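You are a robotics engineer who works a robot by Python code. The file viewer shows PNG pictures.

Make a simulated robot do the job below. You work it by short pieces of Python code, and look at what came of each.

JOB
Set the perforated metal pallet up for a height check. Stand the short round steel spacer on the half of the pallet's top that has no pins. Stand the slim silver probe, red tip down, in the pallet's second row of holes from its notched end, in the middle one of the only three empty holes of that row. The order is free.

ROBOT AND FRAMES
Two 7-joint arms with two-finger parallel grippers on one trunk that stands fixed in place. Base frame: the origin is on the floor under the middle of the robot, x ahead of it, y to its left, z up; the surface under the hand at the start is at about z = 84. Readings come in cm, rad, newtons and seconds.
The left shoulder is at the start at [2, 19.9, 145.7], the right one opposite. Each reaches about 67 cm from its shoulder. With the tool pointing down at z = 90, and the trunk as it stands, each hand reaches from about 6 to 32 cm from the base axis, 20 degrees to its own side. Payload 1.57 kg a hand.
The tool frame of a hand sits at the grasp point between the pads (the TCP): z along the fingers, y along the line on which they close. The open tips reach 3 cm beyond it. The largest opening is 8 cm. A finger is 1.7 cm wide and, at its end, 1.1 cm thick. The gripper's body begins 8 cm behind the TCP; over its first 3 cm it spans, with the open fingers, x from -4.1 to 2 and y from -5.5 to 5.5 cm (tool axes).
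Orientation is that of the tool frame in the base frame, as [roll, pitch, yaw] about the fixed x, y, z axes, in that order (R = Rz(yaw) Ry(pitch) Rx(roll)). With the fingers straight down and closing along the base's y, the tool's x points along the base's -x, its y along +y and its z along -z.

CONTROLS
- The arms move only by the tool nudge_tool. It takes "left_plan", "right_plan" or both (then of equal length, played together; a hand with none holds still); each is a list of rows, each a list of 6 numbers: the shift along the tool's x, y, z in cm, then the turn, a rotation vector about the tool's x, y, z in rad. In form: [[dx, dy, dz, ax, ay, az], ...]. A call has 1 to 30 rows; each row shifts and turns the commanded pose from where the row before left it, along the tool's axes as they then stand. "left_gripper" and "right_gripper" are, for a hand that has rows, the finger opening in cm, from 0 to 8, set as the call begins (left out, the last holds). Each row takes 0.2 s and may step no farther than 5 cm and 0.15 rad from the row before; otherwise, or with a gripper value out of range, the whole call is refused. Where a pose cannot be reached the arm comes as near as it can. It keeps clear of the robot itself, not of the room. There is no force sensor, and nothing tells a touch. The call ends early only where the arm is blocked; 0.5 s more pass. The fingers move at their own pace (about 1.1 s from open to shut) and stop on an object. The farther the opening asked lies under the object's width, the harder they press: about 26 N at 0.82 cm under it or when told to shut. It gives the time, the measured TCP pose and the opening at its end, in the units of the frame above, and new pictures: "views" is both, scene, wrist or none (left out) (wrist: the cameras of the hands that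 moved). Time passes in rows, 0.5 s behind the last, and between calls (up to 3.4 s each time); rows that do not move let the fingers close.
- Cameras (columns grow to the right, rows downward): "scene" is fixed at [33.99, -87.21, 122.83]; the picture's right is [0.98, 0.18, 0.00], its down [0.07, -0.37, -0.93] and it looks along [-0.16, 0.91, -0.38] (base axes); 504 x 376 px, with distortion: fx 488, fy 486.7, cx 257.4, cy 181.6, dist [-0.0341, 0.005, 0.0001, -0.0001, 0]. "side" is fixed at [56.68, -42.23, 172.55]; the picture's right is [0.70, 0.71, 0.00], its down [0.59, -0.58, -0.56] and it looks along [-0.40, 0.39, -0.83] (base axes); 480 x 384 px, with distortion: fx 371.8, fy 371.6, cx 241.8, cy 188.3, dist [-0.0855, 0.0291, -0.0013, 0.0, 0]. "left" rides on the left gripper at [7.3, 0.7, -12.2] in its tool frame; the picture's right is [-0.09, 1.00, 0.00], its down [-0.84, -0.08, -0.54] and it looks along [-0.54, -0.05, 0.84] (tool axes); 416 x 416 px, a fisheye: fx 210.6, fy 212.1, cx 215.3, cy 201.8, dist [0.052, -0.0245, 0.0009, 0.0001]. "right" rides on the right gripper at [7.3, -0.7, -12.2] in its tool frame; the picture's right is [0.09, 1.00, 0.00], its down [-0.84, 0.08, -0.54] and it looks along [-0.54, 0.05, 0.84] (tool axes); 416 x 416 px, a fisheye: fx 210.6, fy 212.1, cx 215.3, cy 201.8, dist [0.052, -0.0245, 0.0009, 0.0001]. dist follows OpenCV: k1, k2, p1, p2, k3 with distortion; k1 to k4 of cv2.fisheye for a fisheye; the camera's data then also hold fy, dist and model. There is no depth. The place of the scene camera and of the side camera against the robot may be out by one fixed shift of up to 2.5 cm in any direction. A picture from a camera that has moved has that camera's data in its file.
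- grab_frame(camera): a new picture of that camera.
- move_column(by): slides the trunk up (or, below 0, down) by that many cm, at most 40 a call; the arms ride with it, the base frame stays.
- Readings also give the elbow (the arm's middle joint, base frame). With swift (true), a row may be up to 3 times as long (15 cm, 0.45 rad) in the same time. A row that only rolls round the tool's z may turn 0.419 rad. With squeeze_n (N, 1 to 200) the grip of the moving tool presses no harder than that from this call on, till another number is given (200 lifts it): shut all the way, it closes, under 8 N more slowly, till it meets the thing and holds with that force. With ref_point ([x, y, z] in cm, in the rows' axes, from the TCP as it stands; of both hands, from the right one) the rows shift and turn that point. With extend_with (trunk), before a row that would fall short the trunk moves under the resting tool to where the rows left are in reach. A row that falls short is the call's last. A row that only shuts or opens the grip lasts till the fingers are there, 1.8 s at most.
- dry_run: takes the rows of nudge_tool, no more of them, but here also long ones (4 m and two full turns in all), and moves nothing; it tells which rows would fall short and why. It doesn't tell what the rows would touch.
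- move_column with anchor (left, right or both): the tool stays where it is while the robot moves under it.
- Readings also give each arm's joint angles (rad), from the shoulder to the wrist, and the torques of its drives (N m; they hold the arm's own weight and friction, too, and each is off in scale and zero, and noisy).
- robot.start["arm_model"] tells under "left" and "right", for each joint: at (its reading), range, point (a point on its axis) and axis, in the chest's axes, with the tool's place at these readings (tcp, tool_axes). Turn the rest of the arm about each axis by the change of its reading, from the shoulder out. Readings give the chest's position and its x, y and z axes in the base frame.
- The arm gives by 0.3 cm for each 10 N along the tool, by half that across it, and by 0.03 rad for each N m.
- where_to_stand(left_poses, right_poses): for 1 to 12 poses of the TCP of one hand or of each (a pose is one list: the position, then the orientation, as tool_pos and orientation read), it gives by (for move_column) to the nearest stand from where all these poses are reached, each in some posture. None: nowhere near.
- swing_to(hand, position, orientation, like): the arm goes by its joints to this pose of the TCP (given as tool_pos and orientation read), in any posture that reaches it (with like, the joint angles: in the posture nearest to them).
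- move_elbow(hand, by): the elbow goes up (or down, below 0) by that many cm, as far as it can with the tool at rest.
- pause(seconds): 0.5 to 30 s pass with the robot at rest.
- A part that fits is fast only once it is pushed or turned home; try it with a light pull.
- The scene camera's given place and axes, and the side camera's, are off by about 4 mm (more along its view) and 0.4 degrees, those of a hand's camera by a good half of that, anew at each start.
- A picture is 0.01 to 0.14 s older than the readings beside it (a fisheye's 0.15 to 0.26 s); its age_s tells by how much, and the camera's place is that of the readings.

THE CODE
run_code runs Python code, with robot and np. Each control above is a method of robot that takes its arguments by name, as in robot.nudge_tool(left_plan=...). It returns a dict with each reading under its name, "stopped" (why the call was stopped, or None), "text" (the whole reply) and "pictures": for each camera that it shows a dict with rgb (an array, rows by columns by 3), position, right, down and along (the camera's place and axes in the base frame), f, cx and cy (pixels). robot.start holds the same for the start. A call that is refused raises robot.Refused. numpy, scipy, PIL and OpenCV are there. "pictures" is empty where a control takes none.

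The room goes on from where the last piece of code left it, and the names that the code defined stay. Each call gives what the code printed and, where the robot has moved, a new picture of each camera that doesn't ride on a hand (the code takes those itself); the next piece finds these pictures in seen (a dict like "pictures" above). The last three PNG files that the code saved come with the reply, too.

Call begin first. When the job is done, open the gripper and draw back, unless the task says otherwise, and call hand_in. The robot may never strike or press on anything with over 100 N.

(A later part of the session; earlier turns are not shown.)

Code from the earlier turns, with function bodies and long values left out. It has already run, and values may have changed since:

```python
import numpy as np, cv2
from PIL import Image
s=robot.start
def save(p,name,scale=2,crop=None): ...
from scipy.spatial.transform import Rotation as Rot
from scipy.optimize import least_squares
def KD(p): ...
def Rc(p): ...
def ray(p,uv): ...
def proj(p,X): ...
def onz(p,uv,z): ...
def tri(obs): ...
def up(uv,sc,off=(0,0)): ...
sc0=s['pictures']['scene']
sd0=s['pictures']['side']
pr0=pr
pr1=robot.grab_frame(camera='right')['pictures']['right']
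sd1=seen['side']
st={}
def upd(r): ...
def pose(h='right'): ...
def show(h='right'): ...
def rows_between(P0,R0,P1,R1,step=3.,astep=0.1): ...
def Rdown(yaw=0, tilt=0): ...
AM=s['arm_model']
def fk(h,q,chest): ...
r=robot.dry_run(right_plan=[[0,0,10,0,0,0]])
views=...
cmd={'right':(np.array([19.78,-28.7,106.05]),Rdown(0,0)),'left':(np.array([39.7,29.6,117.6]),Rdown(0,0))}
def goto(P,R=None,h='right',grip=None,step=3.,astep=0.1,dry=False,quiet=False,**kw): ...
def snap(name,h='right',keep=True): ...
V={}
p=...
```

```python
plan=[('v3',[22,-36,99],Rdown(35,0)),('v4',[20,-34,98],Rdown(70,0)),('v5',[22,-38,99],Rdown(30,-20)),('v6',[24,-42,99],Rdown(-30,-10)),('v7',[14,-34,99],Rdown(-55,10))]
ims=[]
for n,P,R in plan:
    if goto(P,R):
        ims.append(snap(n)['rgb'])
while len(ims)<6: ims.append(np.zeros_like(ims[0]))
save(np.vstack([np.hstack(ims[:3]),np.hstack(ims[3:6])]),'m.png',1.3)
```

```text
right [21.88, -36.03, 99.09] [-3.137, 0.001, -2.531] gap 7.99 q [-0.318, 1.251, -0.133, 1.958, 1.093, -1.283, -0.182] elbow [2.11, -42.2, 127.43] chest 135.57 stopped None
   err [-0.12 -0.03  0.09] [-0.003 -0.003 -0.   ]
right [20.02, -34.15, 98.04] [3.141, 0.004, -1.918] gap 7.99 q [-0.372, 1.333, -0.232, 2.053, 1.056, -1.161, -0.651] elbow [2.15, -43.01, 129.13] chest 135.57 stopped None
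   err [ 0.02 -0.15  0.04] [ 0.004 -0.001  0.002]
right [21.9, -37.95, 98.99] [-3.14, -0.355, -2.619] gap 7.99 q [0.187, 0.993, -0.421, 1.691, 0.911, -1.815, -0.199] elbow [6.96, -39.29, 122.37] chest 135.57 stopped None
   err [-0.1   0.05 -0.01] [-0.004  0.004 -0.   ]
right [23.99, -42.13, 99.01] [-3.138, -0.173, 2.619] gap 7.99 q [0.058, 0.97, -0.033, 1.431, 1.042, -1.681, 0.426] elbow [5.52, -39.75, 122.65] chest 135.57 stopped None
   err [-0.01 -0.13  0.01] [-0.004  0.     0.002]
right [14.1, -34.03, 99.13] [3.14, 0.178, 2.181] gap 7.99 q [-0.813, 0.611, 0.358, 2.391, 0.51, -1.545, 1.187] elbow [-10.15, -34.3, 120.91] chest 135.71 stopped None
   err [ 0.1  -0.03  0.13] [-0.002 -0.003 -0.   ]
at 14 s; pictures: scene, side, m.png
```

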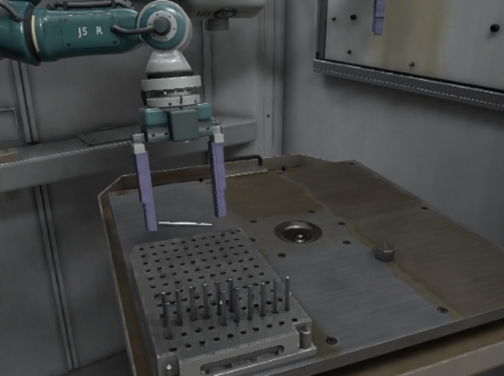

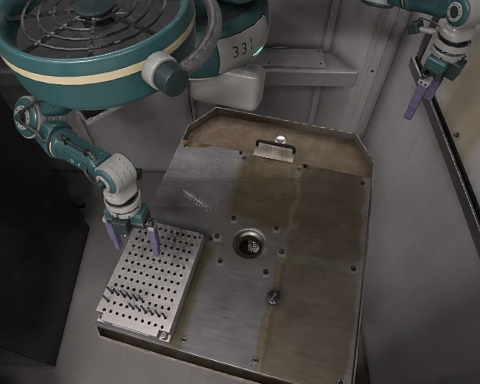

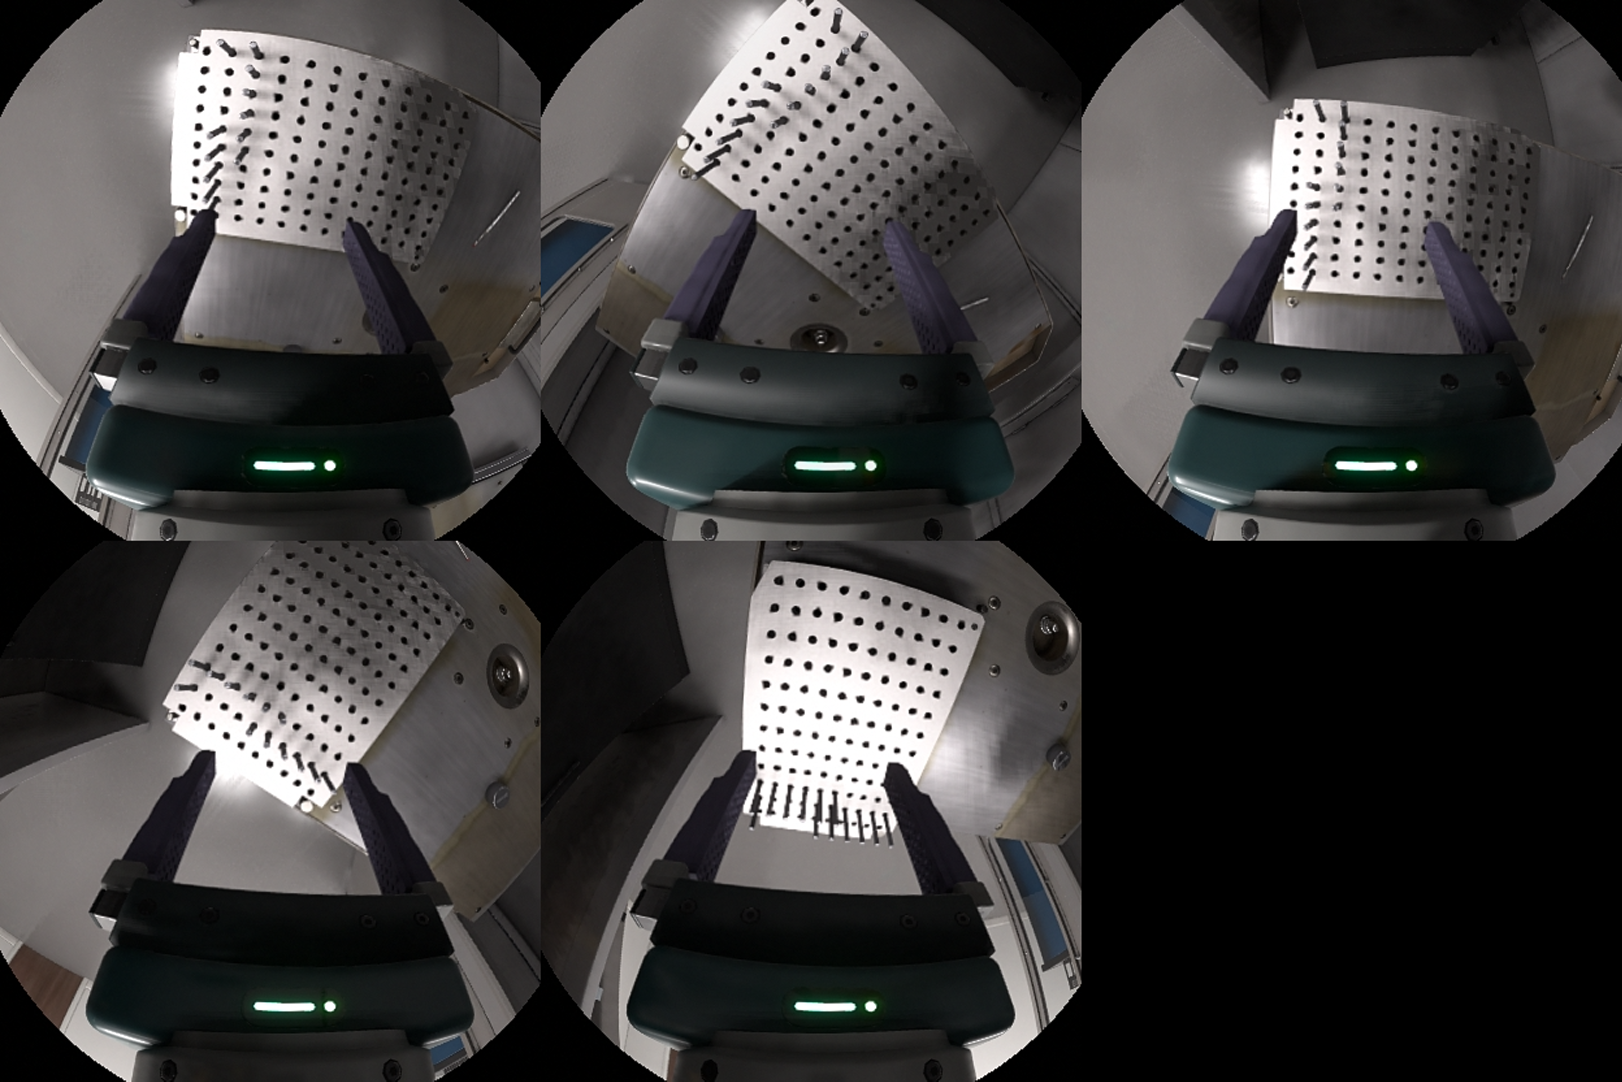

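```python
from scipy import ndimage as ndi
def blobs(p,k=11,thr=0.45):
    g=cv2.cvtColor(p['rgb'],cv2.COLOR_RGB2GRAY).astype(np.float32)
    bg=cv2.morphologyEx(cv2.GaussianBlur(g,(0,0),0.7),cv2.MORPH_CLOSE,cv2.getStructuringElement(cv2.MORPH_ELLIPSE,(k,k)))
    d=np.clip(1-g/np.maximum(bg,20),0,1)
    lab,n=ndi.label((d>thr)&(bg>45))
    out=[]
    for i,sl in enumerate(ndi.find_objects(lab)):
        m=lab==i+1; a=m.sum()
        if a<3 or a>110: continue
        m2=ndi.binary_dilation(m)
        w=np.clip(d-0.2,0,0.5)*m2
        yy,xx=np.nonzero(m2);ww=w[yy,xx]
        c=np.array([xx@ww,yy@ww])/ww.sum()
        C=np.cov(np.c_[xx,yy].T,aweights=ww+1e-9);e=np.linalg.eigvalsh(C)
        out.append([c[0],c[1],a,np.sqrt(e[1]/max(e[0],1e-6))])
    return np.array(out)
p=V['v2']
for z in (86,86.6,87.2):
    print(z,[onz(p,up(uv,3),z) for uv in [(490,228),(656,540),(1035,37),(581,277)]])
print(tri([(V['v2'],up((581,277),3)),(V['v3'],up((227,92),1.3)),(V['v4'],up((790-540.8,72),1.3)),(V['v5'],up((1320-1081.6,149),1.3)),(V['v6'],up((221,718-540.8),1.3))]))
print(tri([(V['v1'],up((572,64),2.5)),(V['v7'],up((779-540.8,581-540.8),1.3)),(V['v2'],up((1035,37),3))]))
for n,p in V.items():
    print(n,p['R'].T@(p['position']-p['P']),Rot.from_matrix(Rc(p)@p['R']).as_rotvec())
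```

```text
86 [array([ 16.878, -49.082,  86.   ]), array([ 30.008, -41.266,  86.   ]), array([  4.526, -28.022,  86.   ]), array([ 18.696, -45.361,  86.   ])]
86.6 [array([ 16.879, -48.941,  86.6  ]), array([ 29.707, -41.305,  86.6  ]), array([  4.81 , -28.365,  86.6  ]), array([ 18.656, -45.305,  86.6  ])]
87.2 [array([ 16.88, -48.8 ,  87.2 ]), array([ 29.406, -41.344,  87.2  ]), array([  5.095, -28.708,  87.2  ]), array([ 18.615, -45.25 ,  87.2  ])]
(array([ 18.714, -44.054,  92.962]), [array([7.2, 6.1]), array([-6.3,  3.7]), array([  9.1, -11.1]), array([-2.4,  2.8]), array([ 0.1, -6. ])])
(array([  4.829, -28.417,  86.701]), [array([0.1, 0.7]), array([-0.8, -0.2]), array([ 0.1, -0.2])])
start [  7.131  -0.828 -12.199] [ 0.464  0.422 -1.434]
v1 [  7.171  -0.778 -12.029] [ 0.464  0.422 -1.436]
v2 [  7.167  -0.837 -12.289] [ 0.462  0.426 -1.434]
v3 [  7.041  -0.82  -12.133] [ 0.461  0.423 -1.434]
v4 [  7.172  -0.787 -12.259] [ 0.462  0.424 -1.435]
v5 [  7.11   -0.863 -12.038] [ 0.465  0.422 -1.434]
v6 [  7.316  -0.646 -12.17 ] [ 0.465  0.421 -1.435]
v7 [  7.206  -0.715 -12.261] [ 0.465  0.424 -1.434]
at 14 s; pictures: none, as the robot has not moved
```

```python
o=np.array([16.88,-48.92,86.7]);a=np.array([29.66,-41.31,86.7])-o;b=np.array([4.83,-28.42,86.7])-o
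print(np.linalg.norm(a)/9,np.linalg.norm(b)/11,np.degrees(np.arctan2(a[1],a[0])),np.degrees(np.arctan2(b[1],b[0])))
pins={(1,0)}|{(1,c) for c in range(4,10)}|{(2,c) for c in range(6)}
IJ=[(i,j) for i in range(12) for j in range(10) if (i,j) not in pins]
G=np.array([o+a*j/9+b*i/11 for i,j in IJ])
def match(p,G,tol=3.5):
    B=blobs(p);uv=proj(p,G);out=[]
    for k in range(len(G)):
        d=np.linalg.norm(B[:,:2]-uv[k],axis=1);m=d.argmin()
        if d[m]<tol and B[m,3]<2.0: out.append((k,B[m,0],B[m,1]))
    return np.array(out)
M={n:match(p,G) for n,p in V.items()}
print({n:len(m) for n,m in M.items()})
def corr(p,x):
    q=dict(p);R=Rc(p);q['position']=p['position']+R.T@x[:3];R2=Rot.from_rotvec(x[3:6]).as_matrix()@R
    q['right'],q['down'],q['along']=R2;return q
def grid(g,ij):
    ij=np.array(ij,float).reshape(-1,2)
    R=Rot.from_euler('xyz',g[3:6]).as_matrix()
    return g[:3]+np.c_[ij[:,1]*g[6],ij[:,0]*g[7],np.zeros(len(ij))]@R.T
g0=np.r_[o,0,0,np.arctan2(a[1],a[0]),np.linalg.norm(a)/9,np.linalg.norm(b)/11]
def res(x):
    G=grid(x[6:14],IJ);r=[]
    for n,m in M.items():
        r.append((proj(corr(V[n],x[:6]),G[m[:,0].astype(int)])-m[:,1:]).ravel())
    return np.concatenate(r)
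f=least_squares(res,np.r_[np.zeros(6),g0],loss='soft_l1',f_scale=0.4)
print(f.x,np.std(f.fun),np.median(np.abs(f.fun)))
G=grid(f.x[6:14],IJ)
E={}
for n,m in M.items():
    e=proj(corr(V[n],f.x[:6]),G[m[:,0].astype(int)])-m[:,1:];print(n,e.mean(0),e.std(0))
    X=onz(corr(V[n],f.x[:6]),m[:,1:],f.x[8])
    for k,xx in zip(m[:,0].astype(int),X):E.setdefault(k,[]).append(xx-G[k])
import matplotlib
```

```text
1.652683937578769 2.1617495592748 30.772176754193424 120.44722004390782
{'start': 102, 'v1': 97, 'v2': 106, 'v3': 50, 'v4': 16, 'v5': 9, 'v6': 5, 'v7': 93}
[ -0.27    0.219  -0.577   0.001  -0.008  -0.008  16.818 -48.724  87.294   0.016  -0.014   0.536   1.625   2.155] 0.7991057960810649 0.5131576088819969
start [-0.127 -0.099] [0.312 0.276]
v1 [0.198 0.86 ] [0.312 0.287]
v2 [0.995 0.107] [0.324 0.29 ]
v3 [-1.001 -0.982] [0.598 0.696]
v4 [ 0.034 -0.712] [0.648 0.492]
v5 [-0.451 -0.75 ] [1.27  1.023]
v6 [-1.466  0.778] [0.169 0.452]
v7 [-0.612 -0.4  ] [0.689 0.885]
Traceback (most recent call last):
  File "code10", line 36, in <module>
    import matplotlib
ModuleNotFoundError: No module named 'matplotlib'
at 14 s; pictures: none, as the robot has not moved
```

```python
def overlay(p,X,sc=2,crop=None,col=(255,0,0),extra=None):
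    im=p['rgb'];x0=y0=0
    if crop is not None: x0,y0,x1,y1=crop;im=im[y0:y1,x0:x1]
    im=cv2.resize(im,None,fx=sc,fy=sc,interpolation=cv2.INTER_CUBIC)
    for u in np.atleast_2d(proj(p,X)):
        u=(u-[x0,y0]+0.5)*sc-0.5
        if np.all(np.abs(u)<1e4): cv2.circle(im,(int(round(u[0]*16)),int(round(u[1]*16))),24,col,-1,cv2.LINE_AA,4)
    return im
G=grid(g0,IJ)
ims=[overlay(V[n],G,2,(20,0,400,260)) for n in ('v3','v4','v5','v6')]
Image.fromarray(np.vstack([np.hstack(ims[:2]),np.hstack(ims[2:])])).save('m.png')
print([(n,p['age_s']) for n,p in V.items()])
```

```text
[('start', 0.214), ('v1', 0.222), ('v2', 0.219), ('v3', 0.212), ('v4', 0.225), ('v5', 0.237), ('v6', 0.232), ('v7', 0.228)]
at 14 s; pictures: m.png
```

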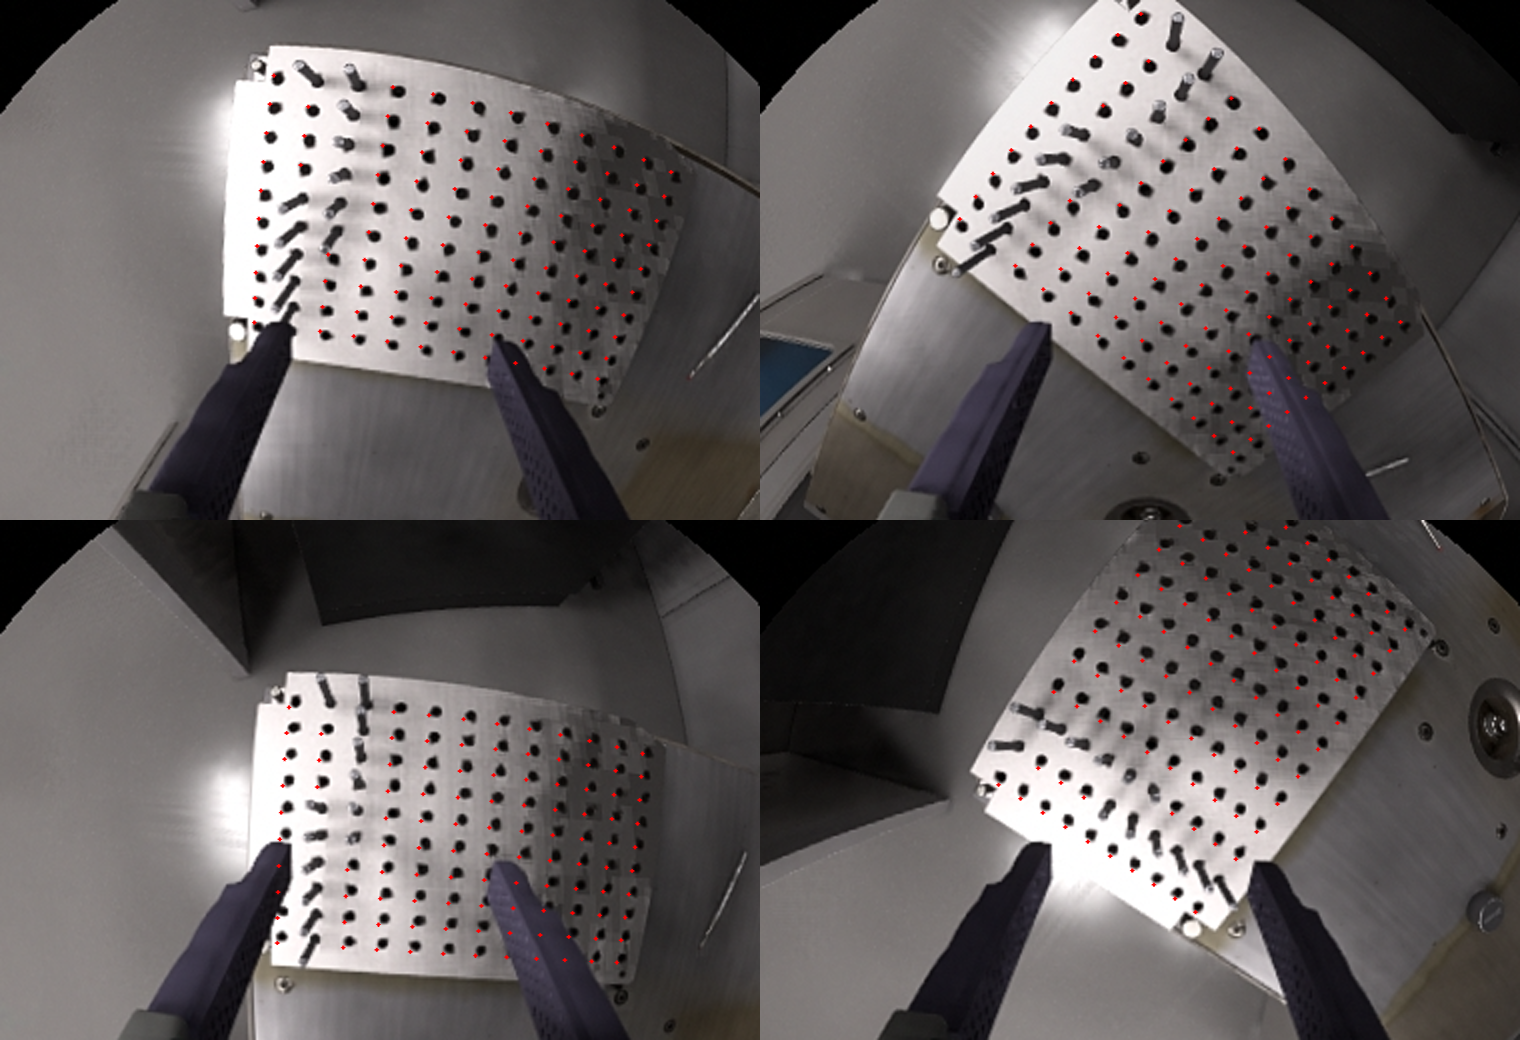

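```python
def pnp(p,G,tols=(7,3,1.5),B=None):
    B=blobs(p) if B is None else B
    B=B[B[:,3]<2.0]
    x=np.zeros(6)
    for tol in tols:
        uv=proj(corr(p,x),G);D=np.linalg.norm(uv[:,None]-B[None,:,:2],axis=2)
        k=np.nonzero(D.min(1)<tol)[0];m=D.argmin(1)[k]
        f=least_squares(lambda x:(proj(corr(p,x),G[k])-B[m,:2]).ravel(),x,loss='soft_l1',f_scale=0.3);x=f.x
    return corr(p,x),np.c_[k,B[m,:2]],x,np.std(f.fun)
r=upd(robot.pause(seconds=0.5));show()
p=snap('v7b')
print(p['position'],V['v7']['position'],p['along'],V['v7']['along'])
for n in V:
    q,m,x,e=pnp(V[n],G);M[n]=m;print(n,len(m),x,round(e,3),q['position']-V[n]['position'])
```

```text
right [14.11, -34.03, 99.12] [-3.141, 0.175, 2.183] gap 7.99 q [-0.81, 0.614, 0.358, 2.389, 0.515, -1.546, 1.183] elbow [-10.38, -34.2, 121.11] chest 135.71 stopped None
[  8.23 -26.89 109.84] [  8.19 -26.86 109.92] [ 0.43  -0.526 -0.734] [ 0.433 -0.529 -0.73 ]
start 102 [-0.428  0.343 -0.333 -0.004 -0.011 -0.007] 0.225 [ 0.147 -0.415  0.466]
v1 97 [-0.272  0.186 -0.13   0.    -0.008 -0.005] 0.264 [ 0.111 -0.263  0.21 ]
v2 106 [-0.13  -0.16  -0.128  0.008 -0.001 -0.004] 0.332 [-0.191 -0.149  0.021]
v3 104 [-0.364 -0.511 -0.081  0.009  0.002 -0.005] 0.331 [-0.125 -0.585 -0.206]
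v4 94 [-0.003 -0.324  0.075 -0.005  0.014 -0.009] 0.318 [-0.055 -0.224 -0.24 ]
v5 97 [-0.259  0.106 -0.079  0.009  0.005  0.007] 0.304 [ 0.221 -0.165  0.092]
v6 101 [-0.206  0.454  0.284 -0.002  0.     0.004] 0.34 [ 0.395 -0.407 -0.088]
v7 92 [-0.323  0.133  0.427 -0.018 -0.014  0.004] 0.256 [ 0.002 -0.508 -0.216]
v7b 92 [-0.279 -0.217  0.092 -0.004 -0.008 -0.006] 0.254 [-0.278 -0.108 -0.21 ]
at 15 s; pictures: scene, side
```

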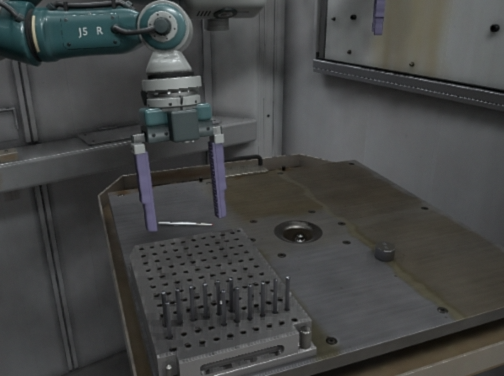

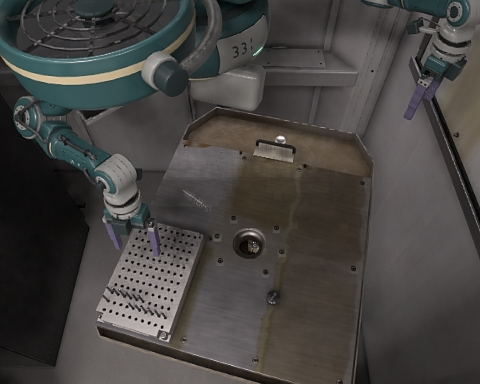

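```python
def look(name,h='right',t=1.0):
    upd(robot.pause(seconds=t)); return snap(name,h)
for n in ('v2','v3','v4','v5','v6','v7'): V.pop(n);M.pop(n)
look('c0');look('c0b')
plan=[('c1',[24,-42,99],Rdown(-30,-10)),('c2',[22,-38,99],Rdown(30,-20)),('c3',[20,-34,98],Rdown(70,0)),('c4',[16,-38,99],Rdown(30,20)),('c5',[24,-42,98],Rdown(0,0))]
for n,P,R in plan:
    if goto(P,R,quiet=True): look(n)
look('c5b')
for n in V:
    q,m,x,e=pnp(V[n],G);M[n]=m;print(n,len(m),x,round(e,3),q['position']-V[n]['position'],V[n]['position'])
```

```text
start 102 [-0.428  0.343 -0.333 -0.004 -0.011 -0.007] 0.225 [ 0.147 -0.415  0.466] [ 12.72 -29.47 128.26]
v1 97 [-0.272  0.186 -0.13   0.    -0.008 -0.005] 0.264 [ 0.111 -0.263  0.21 ] [ 12.57 -29.48 118.11]
v7b 92 [-0.279 -0.217  0.092 -0.004 -0.008 -0.006] 0.254 [-0.278 -0.108 -0.21 ] [  8.23 -26.89 109.84]
c0 92 [-0.283 -0.214  0.106 -0.005 -0.009 -0.005] 0.258 [-0.273 -0.12  -0.218] [  8.24 -26.9  109.85]
c0b 92 [-0.282 -0.208  0.099 -0.005 -0.008 -0.005] 0.254 [-0.273 -0.119 -0.209] [  8.24 -26.9  109.84]
c1 101 [-0.179  0.331  0.286 -0.     0.003  0.   ] 0.334 [ 0.304 -0.334 -0.139] [ 19.34 -40.   112.38]
c2 96 [-0.498  0.127  0.114 -0.001  0.003  0.   ] 0.3 [ 0.406 -0.32  -0.098] [ 20.11 -39.82 112.88]
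c3 98 [-0.225 -0.379  0.03   0.003  0.004  0.001] 0.324 [ 0.142 -0.35  -0.229] [ 18.23 -41.13 110.29]
c4 99 [-0.227 -0.945 -0.244  0.014  0.001 -0.002] 0.256 [-0.484 -0.643 -0.597] [  6.87 -44.08 107.96]
c5 105 [-0.473 -0.188  0.101  0.009  0.003 -0.003] 0.361 [-0.056 -0.481 -0.186] [ 16.79 -42.69 110.23]
c5b 102 [-0.478 -0.207  0.094  0.01   0.003 -0.003] 0.36 [-0.075 -0.489 -0.19 ] [ 16.79 -42.69 110.23]
at 34 s; pictures: scene, side
```

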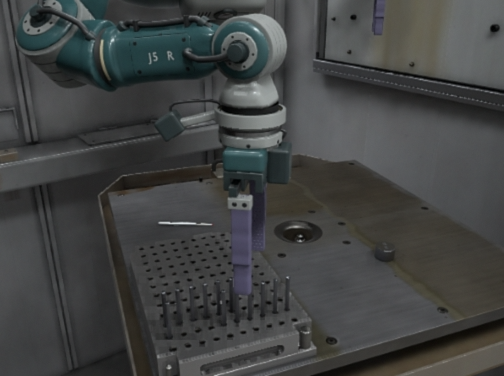

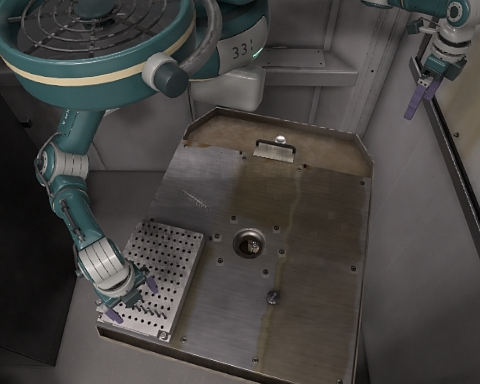

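```python
for n in ('v7b','c0b','c5b'): M.pop(n)
f=least_squares(res,np.r_[np.zeros(6),g0],loss='soft_l1',f_scale=0.4)
print(f.x,np.std(f.fun),np.median(np.abs(f.fun)))
G1=grid(f.x[6:14],IJ)
E={}
for n,m in M.items():
    e=proj(corr(V[n],f.x[:6]),G1[m[:,0].astype(int)])-m[:,1:];print(n,e.mean(0),e.std(0))
# full adjustment: free hole xy, free view poses with prior
names=list(M)
def unpack(x):
    return x[:6],x[6:14],x[14:14+6*len(names)].reshape(-1,6),x[14+6*len(names):].reshape(-1,2)
def res2(x):
    c,g,dv,dh=unpack(x);g=g.copy();G=grid(g,IJ)+np.c_[dh,np.zeros(len(dh))];r=[]
    for n,d in zip(names,dv):
        m=M[n];r.append(((proj(corr(corr(V[n],c),d),G[m[:,0].astype(int)])-m[:,1:])/0.2).ravel())
    r+= [(dv/np.array([.05]*3+[.002]*3)).ravel(),dh.ravel()/0.04,c/np.array([.25]*3+[.005]*3),g[3:5]/0.003]
    return np.concatenate(r)
f2=least_squares(res2,np.r_[f.x,np.zeros(6*len(names)+2*len(IJ))],loss='soft_l1',f_scale=2)
c,g,dv,dh=unpack(f2.x);print(c,g);print(dv);print(dh.std(0),np.std(f2.fun[:1000])*0.2)
print({ij:dh[k] for k,ij in enumerate(IJ) if ij[0]<2 and ij[1]<5})
```

```text
[ -0.14    0.268  -0.029  -0.006  -0.005   0.001  16.857 -48.272  87.997   0.001   0.004   0.541   1.579   2.087] 0.37982155310840704 0.2382453624275911
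start [ 0.179 -0.196] [0.169 0.167]
v1 [-0.153  0.435] [0.213 0.227]
c0 [0.121 0.094] [0.289 0.235]
c1 [-0.09  -0.184] [0.311 0.256]
c2 [-0.843 -0.127] [0.314 0.262]
c3 [0.011 0.182] [0.276 0.32 ]
c4 [ 0.333 -0.124] [0.251 0.289]
c5 [0.059 0.003] [0.265 0.284]
[-0.058  0.089 -0.171  0.002 -0.001 -0.001] [ 16.775 -48.244  88.091  -0.002  -0.001   0.538   1.577   2.084]
[[ 0.006 -0.065  0.05  -0.002 -0.001 -0.001]
 [-0.004  0.057 -0.055  0.001 -0.     0.001]
 [-0.004 -0.03   0.024  0.003 -0.     0.   ]
 [ 0.001  0.034  0.005 -0.003  0.001  0.001]
 [-0.092 -0.011 -0.019 -0.001 -0.     0.   ]
 [ 0.022  0.033  0.013  0.001  0.    -0.   ]
 [ 0.032 -0.038  0.025  0.002 -0.001 -0.001]
 [ 0.014  0.02  -0.056 -0.     0.001 -0.001]]
[0.026 0.027] 0.08290294930196257
{(0, 0): array([-0.041, -0.014]), (0, 1): array([-0.037,  0.042]), (0, 2): array([-0.001,  0.003]), (0, 3): array([0.013, 0.016]), (0, 4): array([0.015, 0.019]), (1, 1): array([ 0.002, -0.011]), (1, 2): array([0.027, 0.037]), (1, 3): array([ 0.017, -0.021])}
at 34 s; pictures: none, as the robot has not moved
```

```python
CC=c.copy();GP=g.copy();GH=grid(GP,IJ)+np.c_[dh,np.zeros(len(dh))]
HOLE=GH[IJ.index((1,2))];print('hole',HOLE,grid(GP,(1,2)))
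def cam(n): return corr(V[n],CC)
for nm,p in (('scene',sc0),('side',sd0)):
    q=dict(p);q['position']=p['position']+np.array([0.1,0.1,1.4])
    B=blobs(p,k=7,thr=0.35)
    print(nm,len(B))
    save(overlay(q,GH,4,(100,210,330,376) if nm=='scene' else (80,200,230,350)),nm+'.png',1)
goto([14,-22,100],Rdown(10,0));goto([7,-12.5,95],Rdown(10,0))
save(look('p1'),'right.png',3)
```

```text
hole [ 18.443 -44.801  88.088] [[ 18.416 -44.839  88.088]]
scene 170
side 277
DRY: right hand would fall short: row 8 (row 8: joint 4 at its end (1 is at the shoulder); short by 0.4 cm and 0.0 rad; the last pose is in reach with the trunk moved by 5.0 cm; with extend_with the robot looks for a place from which the rows are in reach)
right [7.08, -12.76, 95.13] [3.14, 0.001, -2.967] gap 7.99 q [-0.714, 0.26, -0.538, 2.41, -0.169, -1.67, 0.375] elbow [-11.4, -24.82, 116.5] chest 135.57 stopped None
   err [ 0.08 -0.26  0.13] [ 0.002 -0.001  0.   ]
at 38 s; pictures: scene, side, scene.png, side.png, right.png
```

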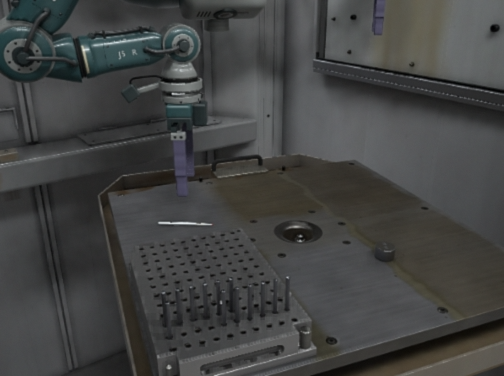

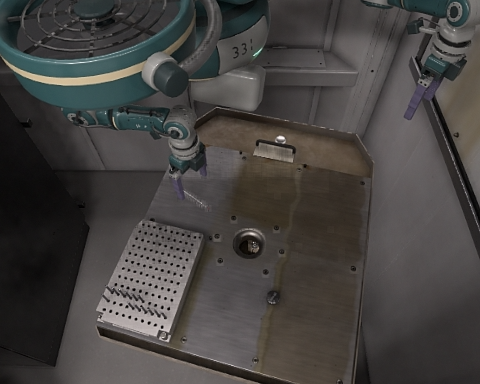

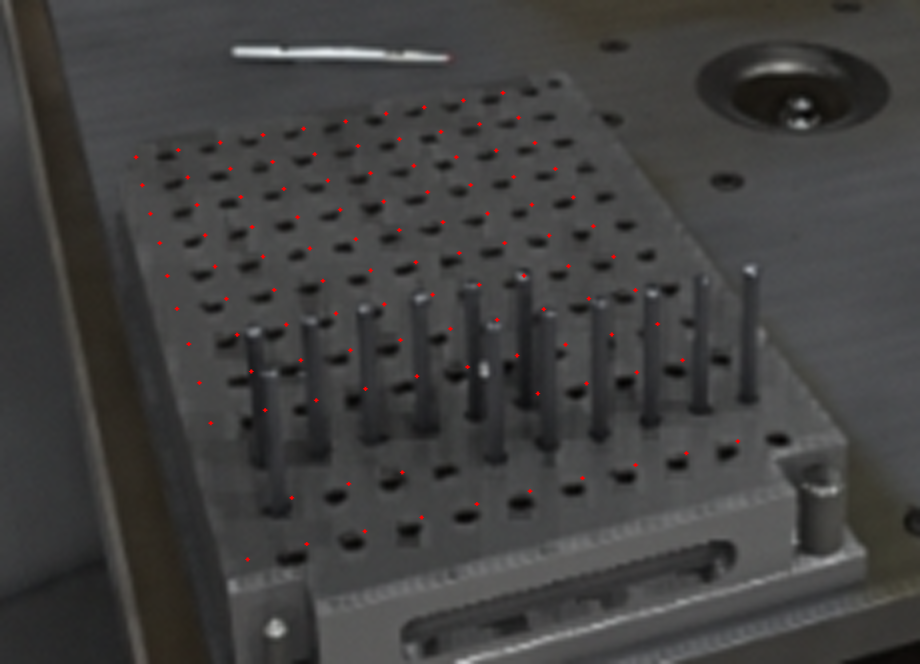

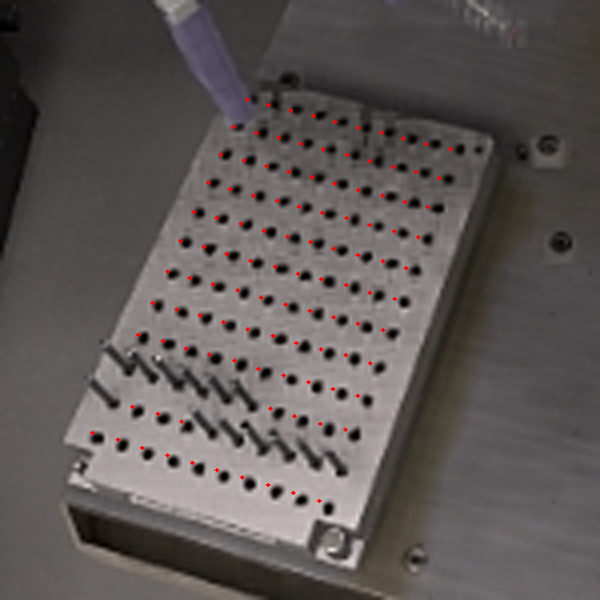

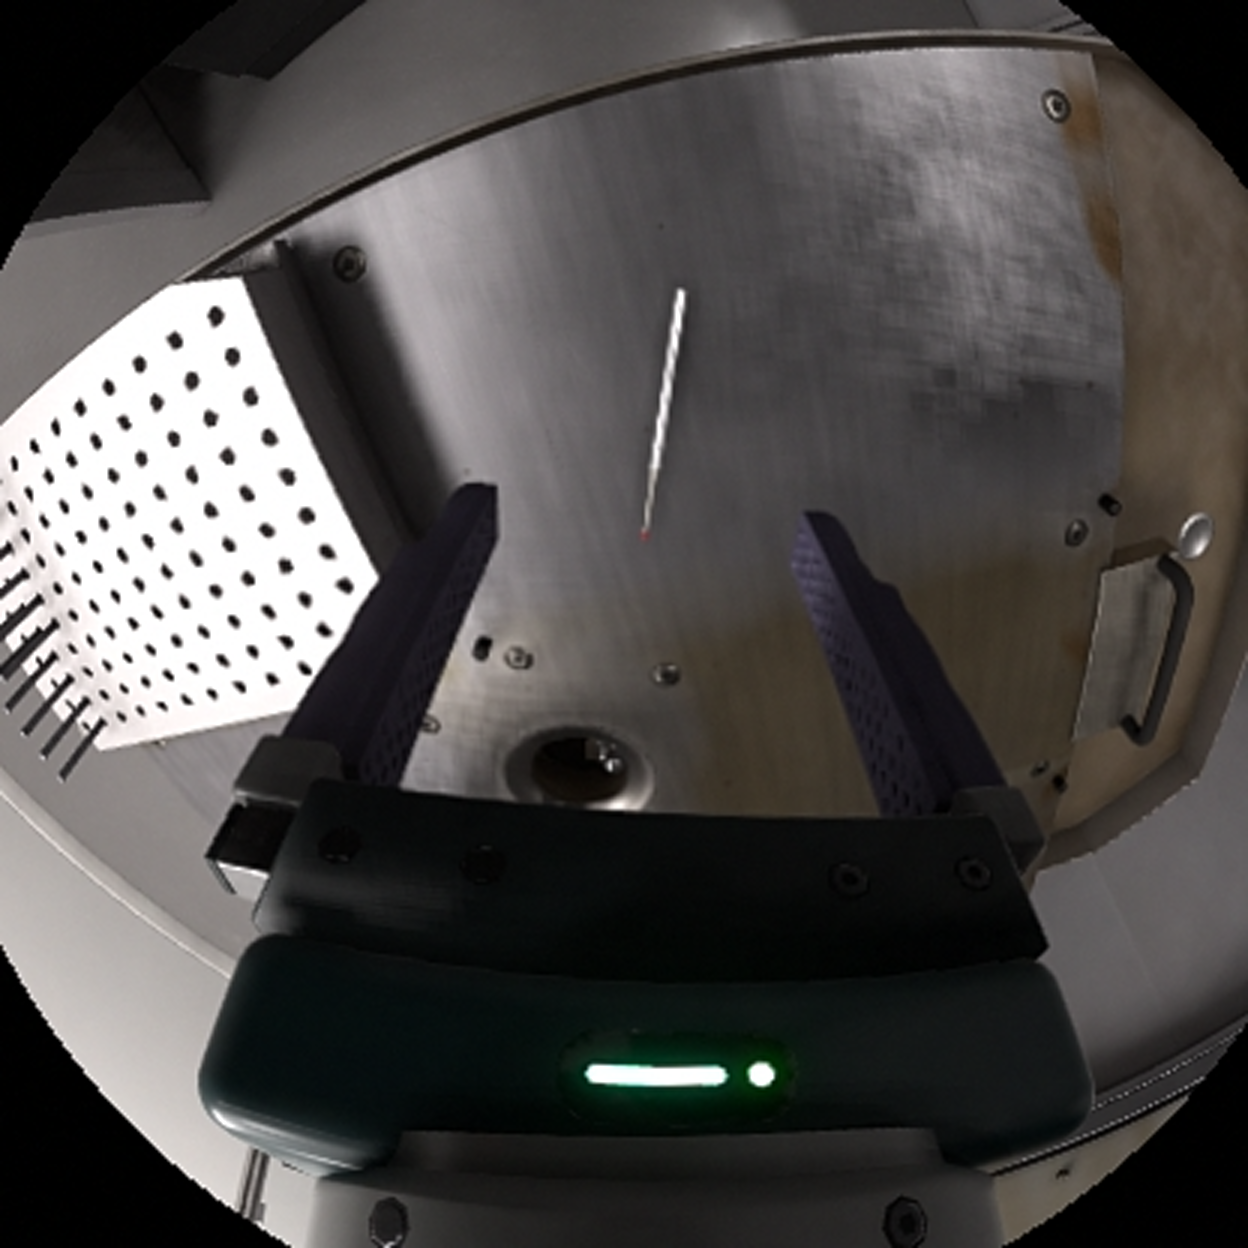

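```python
_goto=goto
def goto(*a,**k):
    ok=_goto(*a,**k)
    if not ok and not k.get('dry'): raise RuntimeError('not reachable')
    return ok
def shifted(p,d): q=dict(p);q['position']=p['position']+np.array(d);return q
q=shifted(sc0,[0.1,0.1,1.4])
ij=[(0,0),(0,9),(11,0),(11,9),(1,2),(7,0),(7,9)]
uv=up([(291,557),(778,440),(165,156),(529,92),(394,482),(202,274),(626,226)],4,(100,210))
f=least_squares(lambda x:np.r_[(proj(corr(q,x),grid(GP,ij))-uv).ravel(),x[3:]/0.01],np.zeros(6));print(f.x,f.fun)
qs,m,x,e=pnp(corr(q,f.x),GH,(2,1.5,1),blobs(sc0,7,0.3)[:,:4]*[1,1,1,0]);print(len(m),e,qs['position']-sc0['position'],Rot.from_matrix(Rc(qs)@Rc(sc0).T).as_rotvec())
qd,m,x,e=pnp(shifted(sd0,[-0.1,-0.1,1.4]),GH,(2.5,1.5,1),blobs(sd0,7,0.35));print(len(m),e,qd['position']-sd0['position'],Rot.from_matrix(Rc(qd)@Rc(sd0).T).as_rotvec())
save(V['p1'],'right.png',10,(195,85,245,190))
save(sc0,'scene.png',14,(150,212,220,236))
print('tip',tri([(cam('p1'),up((645,536),3)),(cam('v1'),up((810,225),2.5)),(qs,up((636,673),3))]))
print('butt',tri([(cam('p1'),up((682,290),3)),(cam('v1'),up((816,82),2.5)),(qs,up((475,668),3))]))
print('screw',tri([(cam('p1'),up((665,674),3)),(cam('v1'),up((822,331),2.5)),(cam('start'),up((768,301),2.5))]))
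print('screw',tri([(cam('p1'),up((349,263),3)),(cam('v1'),up((623,59),2.5)),(cam('start'),up((604,89),2.5))]))
```

```text
[-1.595  0.83   0.146 -0.015 -0.002  0.013] [ 0.583  0.178  0.981  1.462  0.836  0.662  1.935  2.075 -0.903  0.682  0.678  0.327 -4.114 -5.746 -1.485 -0.198  1.306]
95 0.15530006993048256 [-1.482 -0.339  1.607] [ 0.001 -0.007  0.003]
105 0.07380255540373762 [-1.446  0.212  0.331] [ 0.006 -0.002  0.002]
tip (array([ 11.263, -11.729,  84.208]), [array([-0.3,  0. ]), array([0.4, 0.1]), array([-0. ,  0.2])])
butt (array([  1.602, -13.046,  84.304]), [array([-0.3,  0.4]), array([ 0.3, -0.1]), array([-0.2,  0.2])])
screw (array([18.389, -8.689, 83.663]), [array([0.2, 0.3]), array([-0.4,  0.3]), array([ 0.2, -0.4])])
screw (array([  3.236, -25.386,  83.635]), [array([0.2, 0.6]), array([-0.2,  0.3]), array([ 0. , -0.6])])
at 38 s; pictures: right.png, scene.png
```

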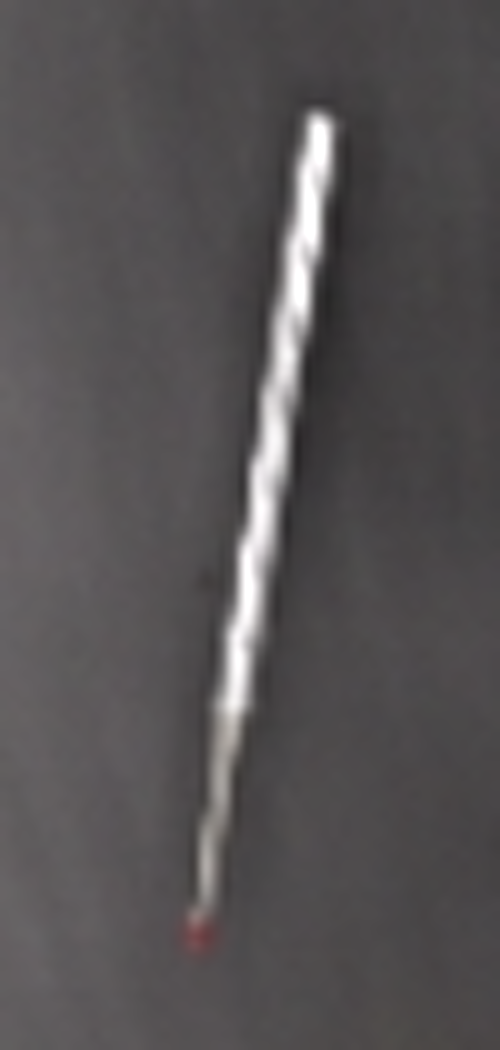

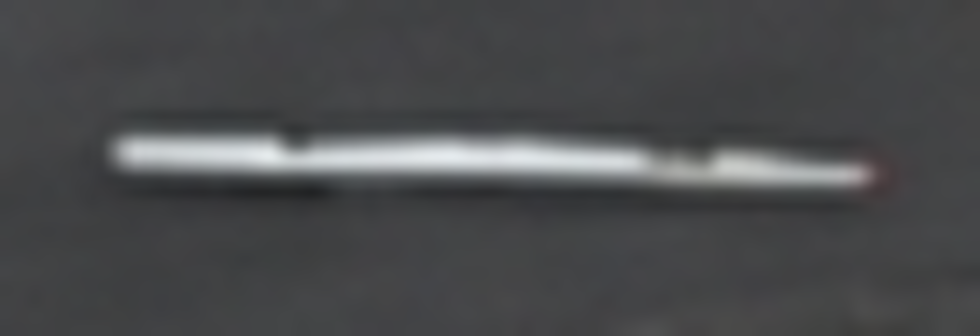

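```python
TIP0=np.array([11.263,-11.729,84.23]);BUTT0=np.array([1.602,-13.046,84.25])
print('spacer',tri([(cam('start'),up((630,517),2.5)),(cam('v1'),up((647,585),2.5)),(qs,up((1155,741),3)),(qd,up((820,887),3))]))
print('cab',tri([(cam('start'),up((274,163),2.5)),(cam('v1'),up((257,163),2.5)),(cam('p1'),up((208,201),3))]))
print('cab2',tri([(cam('start'),up((311,72),2.5)),(cam('v1'),up((296,64),2.5)),(cam('p1'),up((268,77),3))]))
# pin heights
for ij,uv in (((1,9),(751,269)),((1,0),(266,373)),((2,0),(254,331)),((2,2),(364,307))):
    b=grid(GP,ij)[0];zs=np.linspace(2,7,200);u=proj(qs,b+np.outer(zs,[0,0,1]));d=np.linalg.norm(u-up(uv,4,(100,210)),axis=1);print(ij,zs[d.argmin()],d.min())
def ik(h,P,R,chestz,q0):
    rg=np.array(AM[h]['range']);ch=np.array([0,0,chestz])
    def r(q):
        p,Rr,_=fk(h,q,ch);return np.r_[p-P,Rot.from_matrix(Rr@R.T).as_rotvec()*20,(q-q0)*0.02]
    f=least_squares(r,np.clip(q0,rg[:,0]+0.06,rg[:,1]-0.06),bounds=(rg[:,0]+0.05,rg[:,1]-0.05));return f.x,np.linalg.norm(f.fun[:6])
def tryik(name,P,R,zs=(140,135,130,125,120,115),q7=(0,)):
    for z in zs:
        for q in q7:
            q0=np.array([0,1,0,1.7,1,-1.3,q]);qq,e=ik('right',np.array(P,float),R,z,q0)
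            print(name,z,qq.round(2),round(e,2),fk('right',qq,np.array([0,0,z]))[2][3].round(0))
tryik('spacer',[41,-17.5,87.5],Rdown(0,0),(130,125,120,115))
tryik('spacer t15',[41,-17.5,87.5],Rdown(0,15),(135,130,125))
tryik('pick',[2,-13,87],Rdown(188,-22),(140,135,130,125),(-2.5,2.5))
for az in (14,-12,-40):
    R=Rdown(az,68);tryik('ins%d'%az,HOLE+[0,0,6]-R[:,2]*2.8,R,(135,130,125,120))
```

```text
spacer (array([ 40.92 , -17.605,  85.653]), [array([0.7, 0.4]), array([0.7, 1.2]), array([-1.2,  1.3]), array([-0.8,  0.6])])
cab (array([  5.132, -92.403,   2.255]), [array([0.7, 0. ]), array([-0.7,  0.2]), array([-0. , -0.3])])
cab2 (array([-16.988, -84.085,   1.609]), [array([ 0.5, -0.5]), array([-0.9, -0. ]), array([0.3, 0.6])])
(1, 9) 4.5879396984924625 0.2984950317466538
(1, 0) 4.5879396984924625 0.538346620393457
(2, 0) 4.5628140703517595 0.18185443019066294
(2, 2) 4.613065326633166 0.13002270883498152
spacer 130 [ 0.75  0.14 -0.54  0.77  0.46 -1.42  0.26] 0.0 [ 20. -22. 114.]
spacer 125 [ 0.74  0.22 -0.54  1.05  0.51 -1.65  0.34] 0.0 [ 20. -24. 109.]
spacer 120 [ 0.79  0.26 -0.54  1.22  0.57 -1.83  0.4 ] 0.0 [ 20. -25. 105.]
spacer 115 [ 0.89  0.31 -0.58  1.32  0.68 -1.96  0.48] 0.0 [ 21. -26. 102.]
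spacer t15 135 [ 0.49  0.17 -0.5   0.95  0.29 -1.1   0.33] 0.0 [ 15. -23. 115.]
spacer t15 130 [ 0.47  0.25 -0.51  1.26  0.33 -1.33  0.39] 0.0 [ 15. -25. 110.]
spacer t15 125 [ 0.5   0.31 -0.5   1.46  0.38 -1.53  0.44] 0.0 [ 15. -26. 106.]
pick 140 [-0.82  0.38 -0.7   1.66 -0.86 -0.65 -1.94] 0.0 [-13. -27. 123.]
pick 140 [-1.03 -0.34  0.1   1.66  0.36 -0.28  2.3 ] 0.0 [-16. -12. 126.]
pick 135 [-0.91  0.49 -0.74  1.95 -0.79 -0.82 -2.01] 0.0 [-14. -30. 120.]
pick 135 [-1.1  -0.15 -0.1   1.91 -0.1  -0.48  2.95] 2.39 [-18. -16. 122.]
pick 130 [-0.98  0.6  -0.81  2.21 -0.79 -0.99 -2.03] 0.0 [-14. -32. 117.]
pick 130 [-1.1  -0.12 -0.14  2.21 -0.09 -0.89  2.95] 5.26 [-18. -17. 117.]
pick 125 [-1.04  0.69 -0.89  2.43 -0.84 -1.15 -2.07] 0.0 [-14. -33. 113.]
pick 125 [-1.1  -0.12 -0.21  2.46 -0.15 -1.21  2.95] 6.84 [-18. -16. 112.]
ins14 135 [-0.38  0.41  1.13  0.82  1.78 -1.46 -2.04] 0.0 [ -5. -32. 115.]
ins14 130 [-0.47  0.3   1.22  1.21  1.75 -1.47 -1.76] 0.0 [ -7. -29. 110.]
ins14 125 [-0.51  0.27  1.31  1.47  1.74 -1.52 -1.54] 0.0 [ -8. -29. 105.]
ins14 120 [-0.51  0.27  1.41  1.65  1.74 -1.59 -1.34] 0.0 [ -9. -29. 100.]
ins-12 135 [-0.99  0.64  0.14  1.43  0.68  0.62  0.15] 0.0 [-12. -34. 122.]
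ins-12 130 [-1.1   0.41  0.5   1.71  0.05  0.4   0.65] 0.0 [-16. -31. 118.]
ins-12 125 [-0.62 -0.12  1.21  1.94  1.63 -0.99 -1.28] 0.0 [-11. -20. 105.]
ins-12 120 [-0.66 -0.1   1.29  2.13  1.59 -1.04 -1.05] 0.0 [-12. -20. 101.]
ins-40 135 [-0.73  0.94 -0.56  1.74 -1.1  -1.24  2.46] 0.0 [ -7. -38. 122.]
ins-40 130 [-0.78 -0.22  0.67  2.01  0.63 -0.1  -0.31] 0.0 [-13. -16. 112.]
ins-40 125 [-0.8  -0.29  0.76  2.26  0.57 -0.31 -0.23] 0.0 [-14. -15. 107.]
ins-40 120 [-0.78 -0.33  0.89  2.46  0.62 -0.52 -0.22] 0.17 [-13. -14. 102.]
at 38 s; pictures: none, as the robot has not moved
```

```python
def column(by,anchor=None):
    k={} if anchor is None else {'anchor':anchor}
    z0=st['chest position'][2]
    r=upd(robot.move_column(by=by,**k))
    for h in('left','right'):
        if anchor not in(h,'both'): cmd[h]=(cmd[h][0]+[0,0,by],cmd[h][1])
        show(h)
    if r['stopped']: raise RuntimeError(r['text'])
goto([28,-19,95],Rdown(0,0))
column(-7,'right')
goto([41,-17.6,95],Rdown(0,0))
save(look('s1'),'right.png',3)
```

```text
right [27.97, -19.0, 95.03] [3.14, -0.006, -3.136] gap 7.99 q [0.086, 0.162, -0.176, 1.803, 0.183, -1.861, 0.211] elbow [6.28, -23.15, 112.24] chest 135.57 stopped None
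   err [-0.03  0.    0.03] [0.002 0.006 0.006]
left [39.71, 29.49, 110.81] [-3.141, -0.001, -3.14] gap 8.0 q [1.293, 0.834, -0.99, 1.367, 1.3, -1.89, 0.435] elbow [19.38, 36.19, 125.33] chest 128.84 stopped None
right [27.94, -19.01, 95.07] [3.141, -0.003, -3.136] gap 7.99 q [0.272, 0.48, -0.422, 2.016, 0.609, -2.012, 0.616] elbow [9.99, -29.68, 108.71] chest 128.84 stopped None
right [40.75, -17.49, 94.88] [3.141, -0.003, -3.138] gap 7.99 q [0.815, 0.321, -0.679, 1.201, 0.688, -1.74, 0.459] elbow [19.94, -25.74, 114.03] chest 128.74 stopped None
   err [-0.25  0.11 -0.12] [0.001 0.003 0.004]
at 45 s; pictures: scene, side, right.png
```

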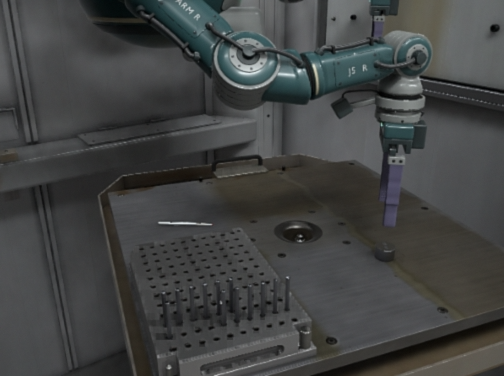

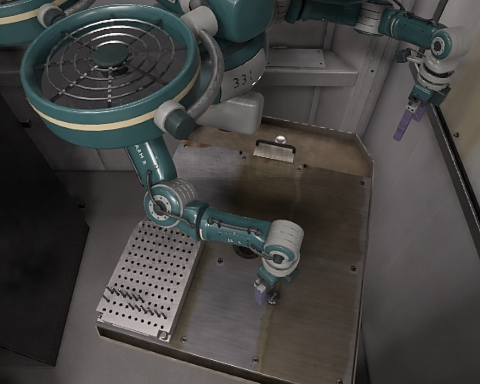

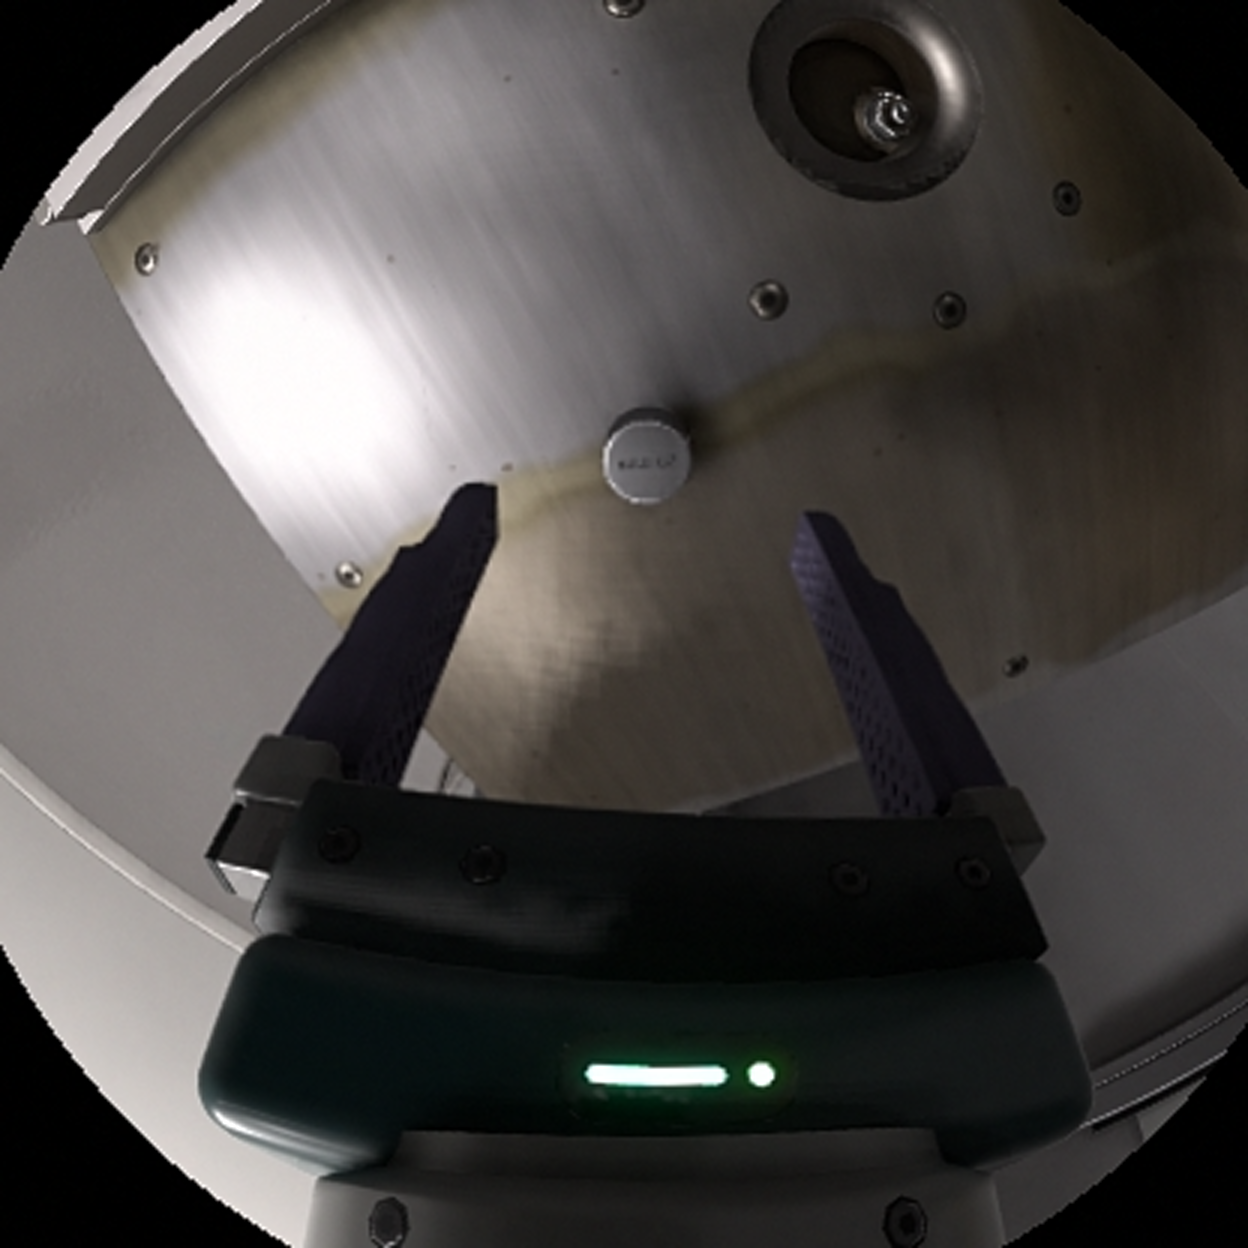

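```python
p=cam('s1')
X,e=tri([(p,up((646,461),3)),(cam('start'),up((630,517),2.5)),(cam('v1'),up((647,585),2.5)),(qs,up((1155,741),3))]);print(X,e)
for z in (85.6,85.9,86.2):
    A=onz(p,up([(602,459),(690,463),(646,419),(646,503)],3),z);print(z,A.mean(0),np.linalg.norm(A[0]-A[1]),np.linalg.norm(A[2]-A[3]), 'near bottom edge',onz(p,up((649,406),3),84),A[2])
SP=onz(p,up((646,461),3),85.9)
goto([SP[0],SP[1],90.5],grip=6)
goto([SP[0],SP[1],87.45],step=1.0)
save(look('s2'),'right.png',3)
save(robot.grab_frame(camera='scene')['pictures']['scene'],'scene.png',8,(340,190,440,290))
```

```text
[ 41.064 -17.636  85.628] [array([-0.5, -3.6]), array([0.4, 0.8]), array([0.3, 1.6]), array([-0.3,  1.6])]
85.6 [ 41.494 -17.54   85.6  ] 3.177128935016957 3.212128350409608 near bottom edge [ 39.867 -17.586  84.   ] [ 39.92  -17.695  85.6  ]
85.9 [ 41.385 -17.551  85.9  ] 3.1330878508190234 3.167602107368041 near bottom edge [ 39.867 -17.586  84.   ] [ 39.833 -17.703  85.9  ]
86.2 [ 41.277 -17.562  86.2  ] 3.089046766621092 3.1230758643264744 near bottom edge [ 39.867 -17.586  84.   ] [ 39.747 -17.712  86.2  ]
right [41.11, -17.45, 90.41] [3.141, -0.001, -3.138] gap 5.99 q [0.796, 0.264, -0.705, 1.0, 0.646, -1.564, 0.391] elbow [20.09, -24.52, 113.41] chest 128.74 stopped None
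   err [-0.259  0.104 -0.09 ] [0.001 0.001 0.004]
right [41.24, -17.56, 87.41] [3.141, -0.001, -3.138] gap 5.99 q [0.798, 0.213, -0.717, 0.829, 0.627, -1.436, 0.337] elbow [20.62, -23.22, 113.58] chest 128.74 stopped None
   err [-0.129 -0.006 -0.04 ] [0.001 0.001 0.004]
at 48 s; pictures: scene, side, right.png, scene.png
```

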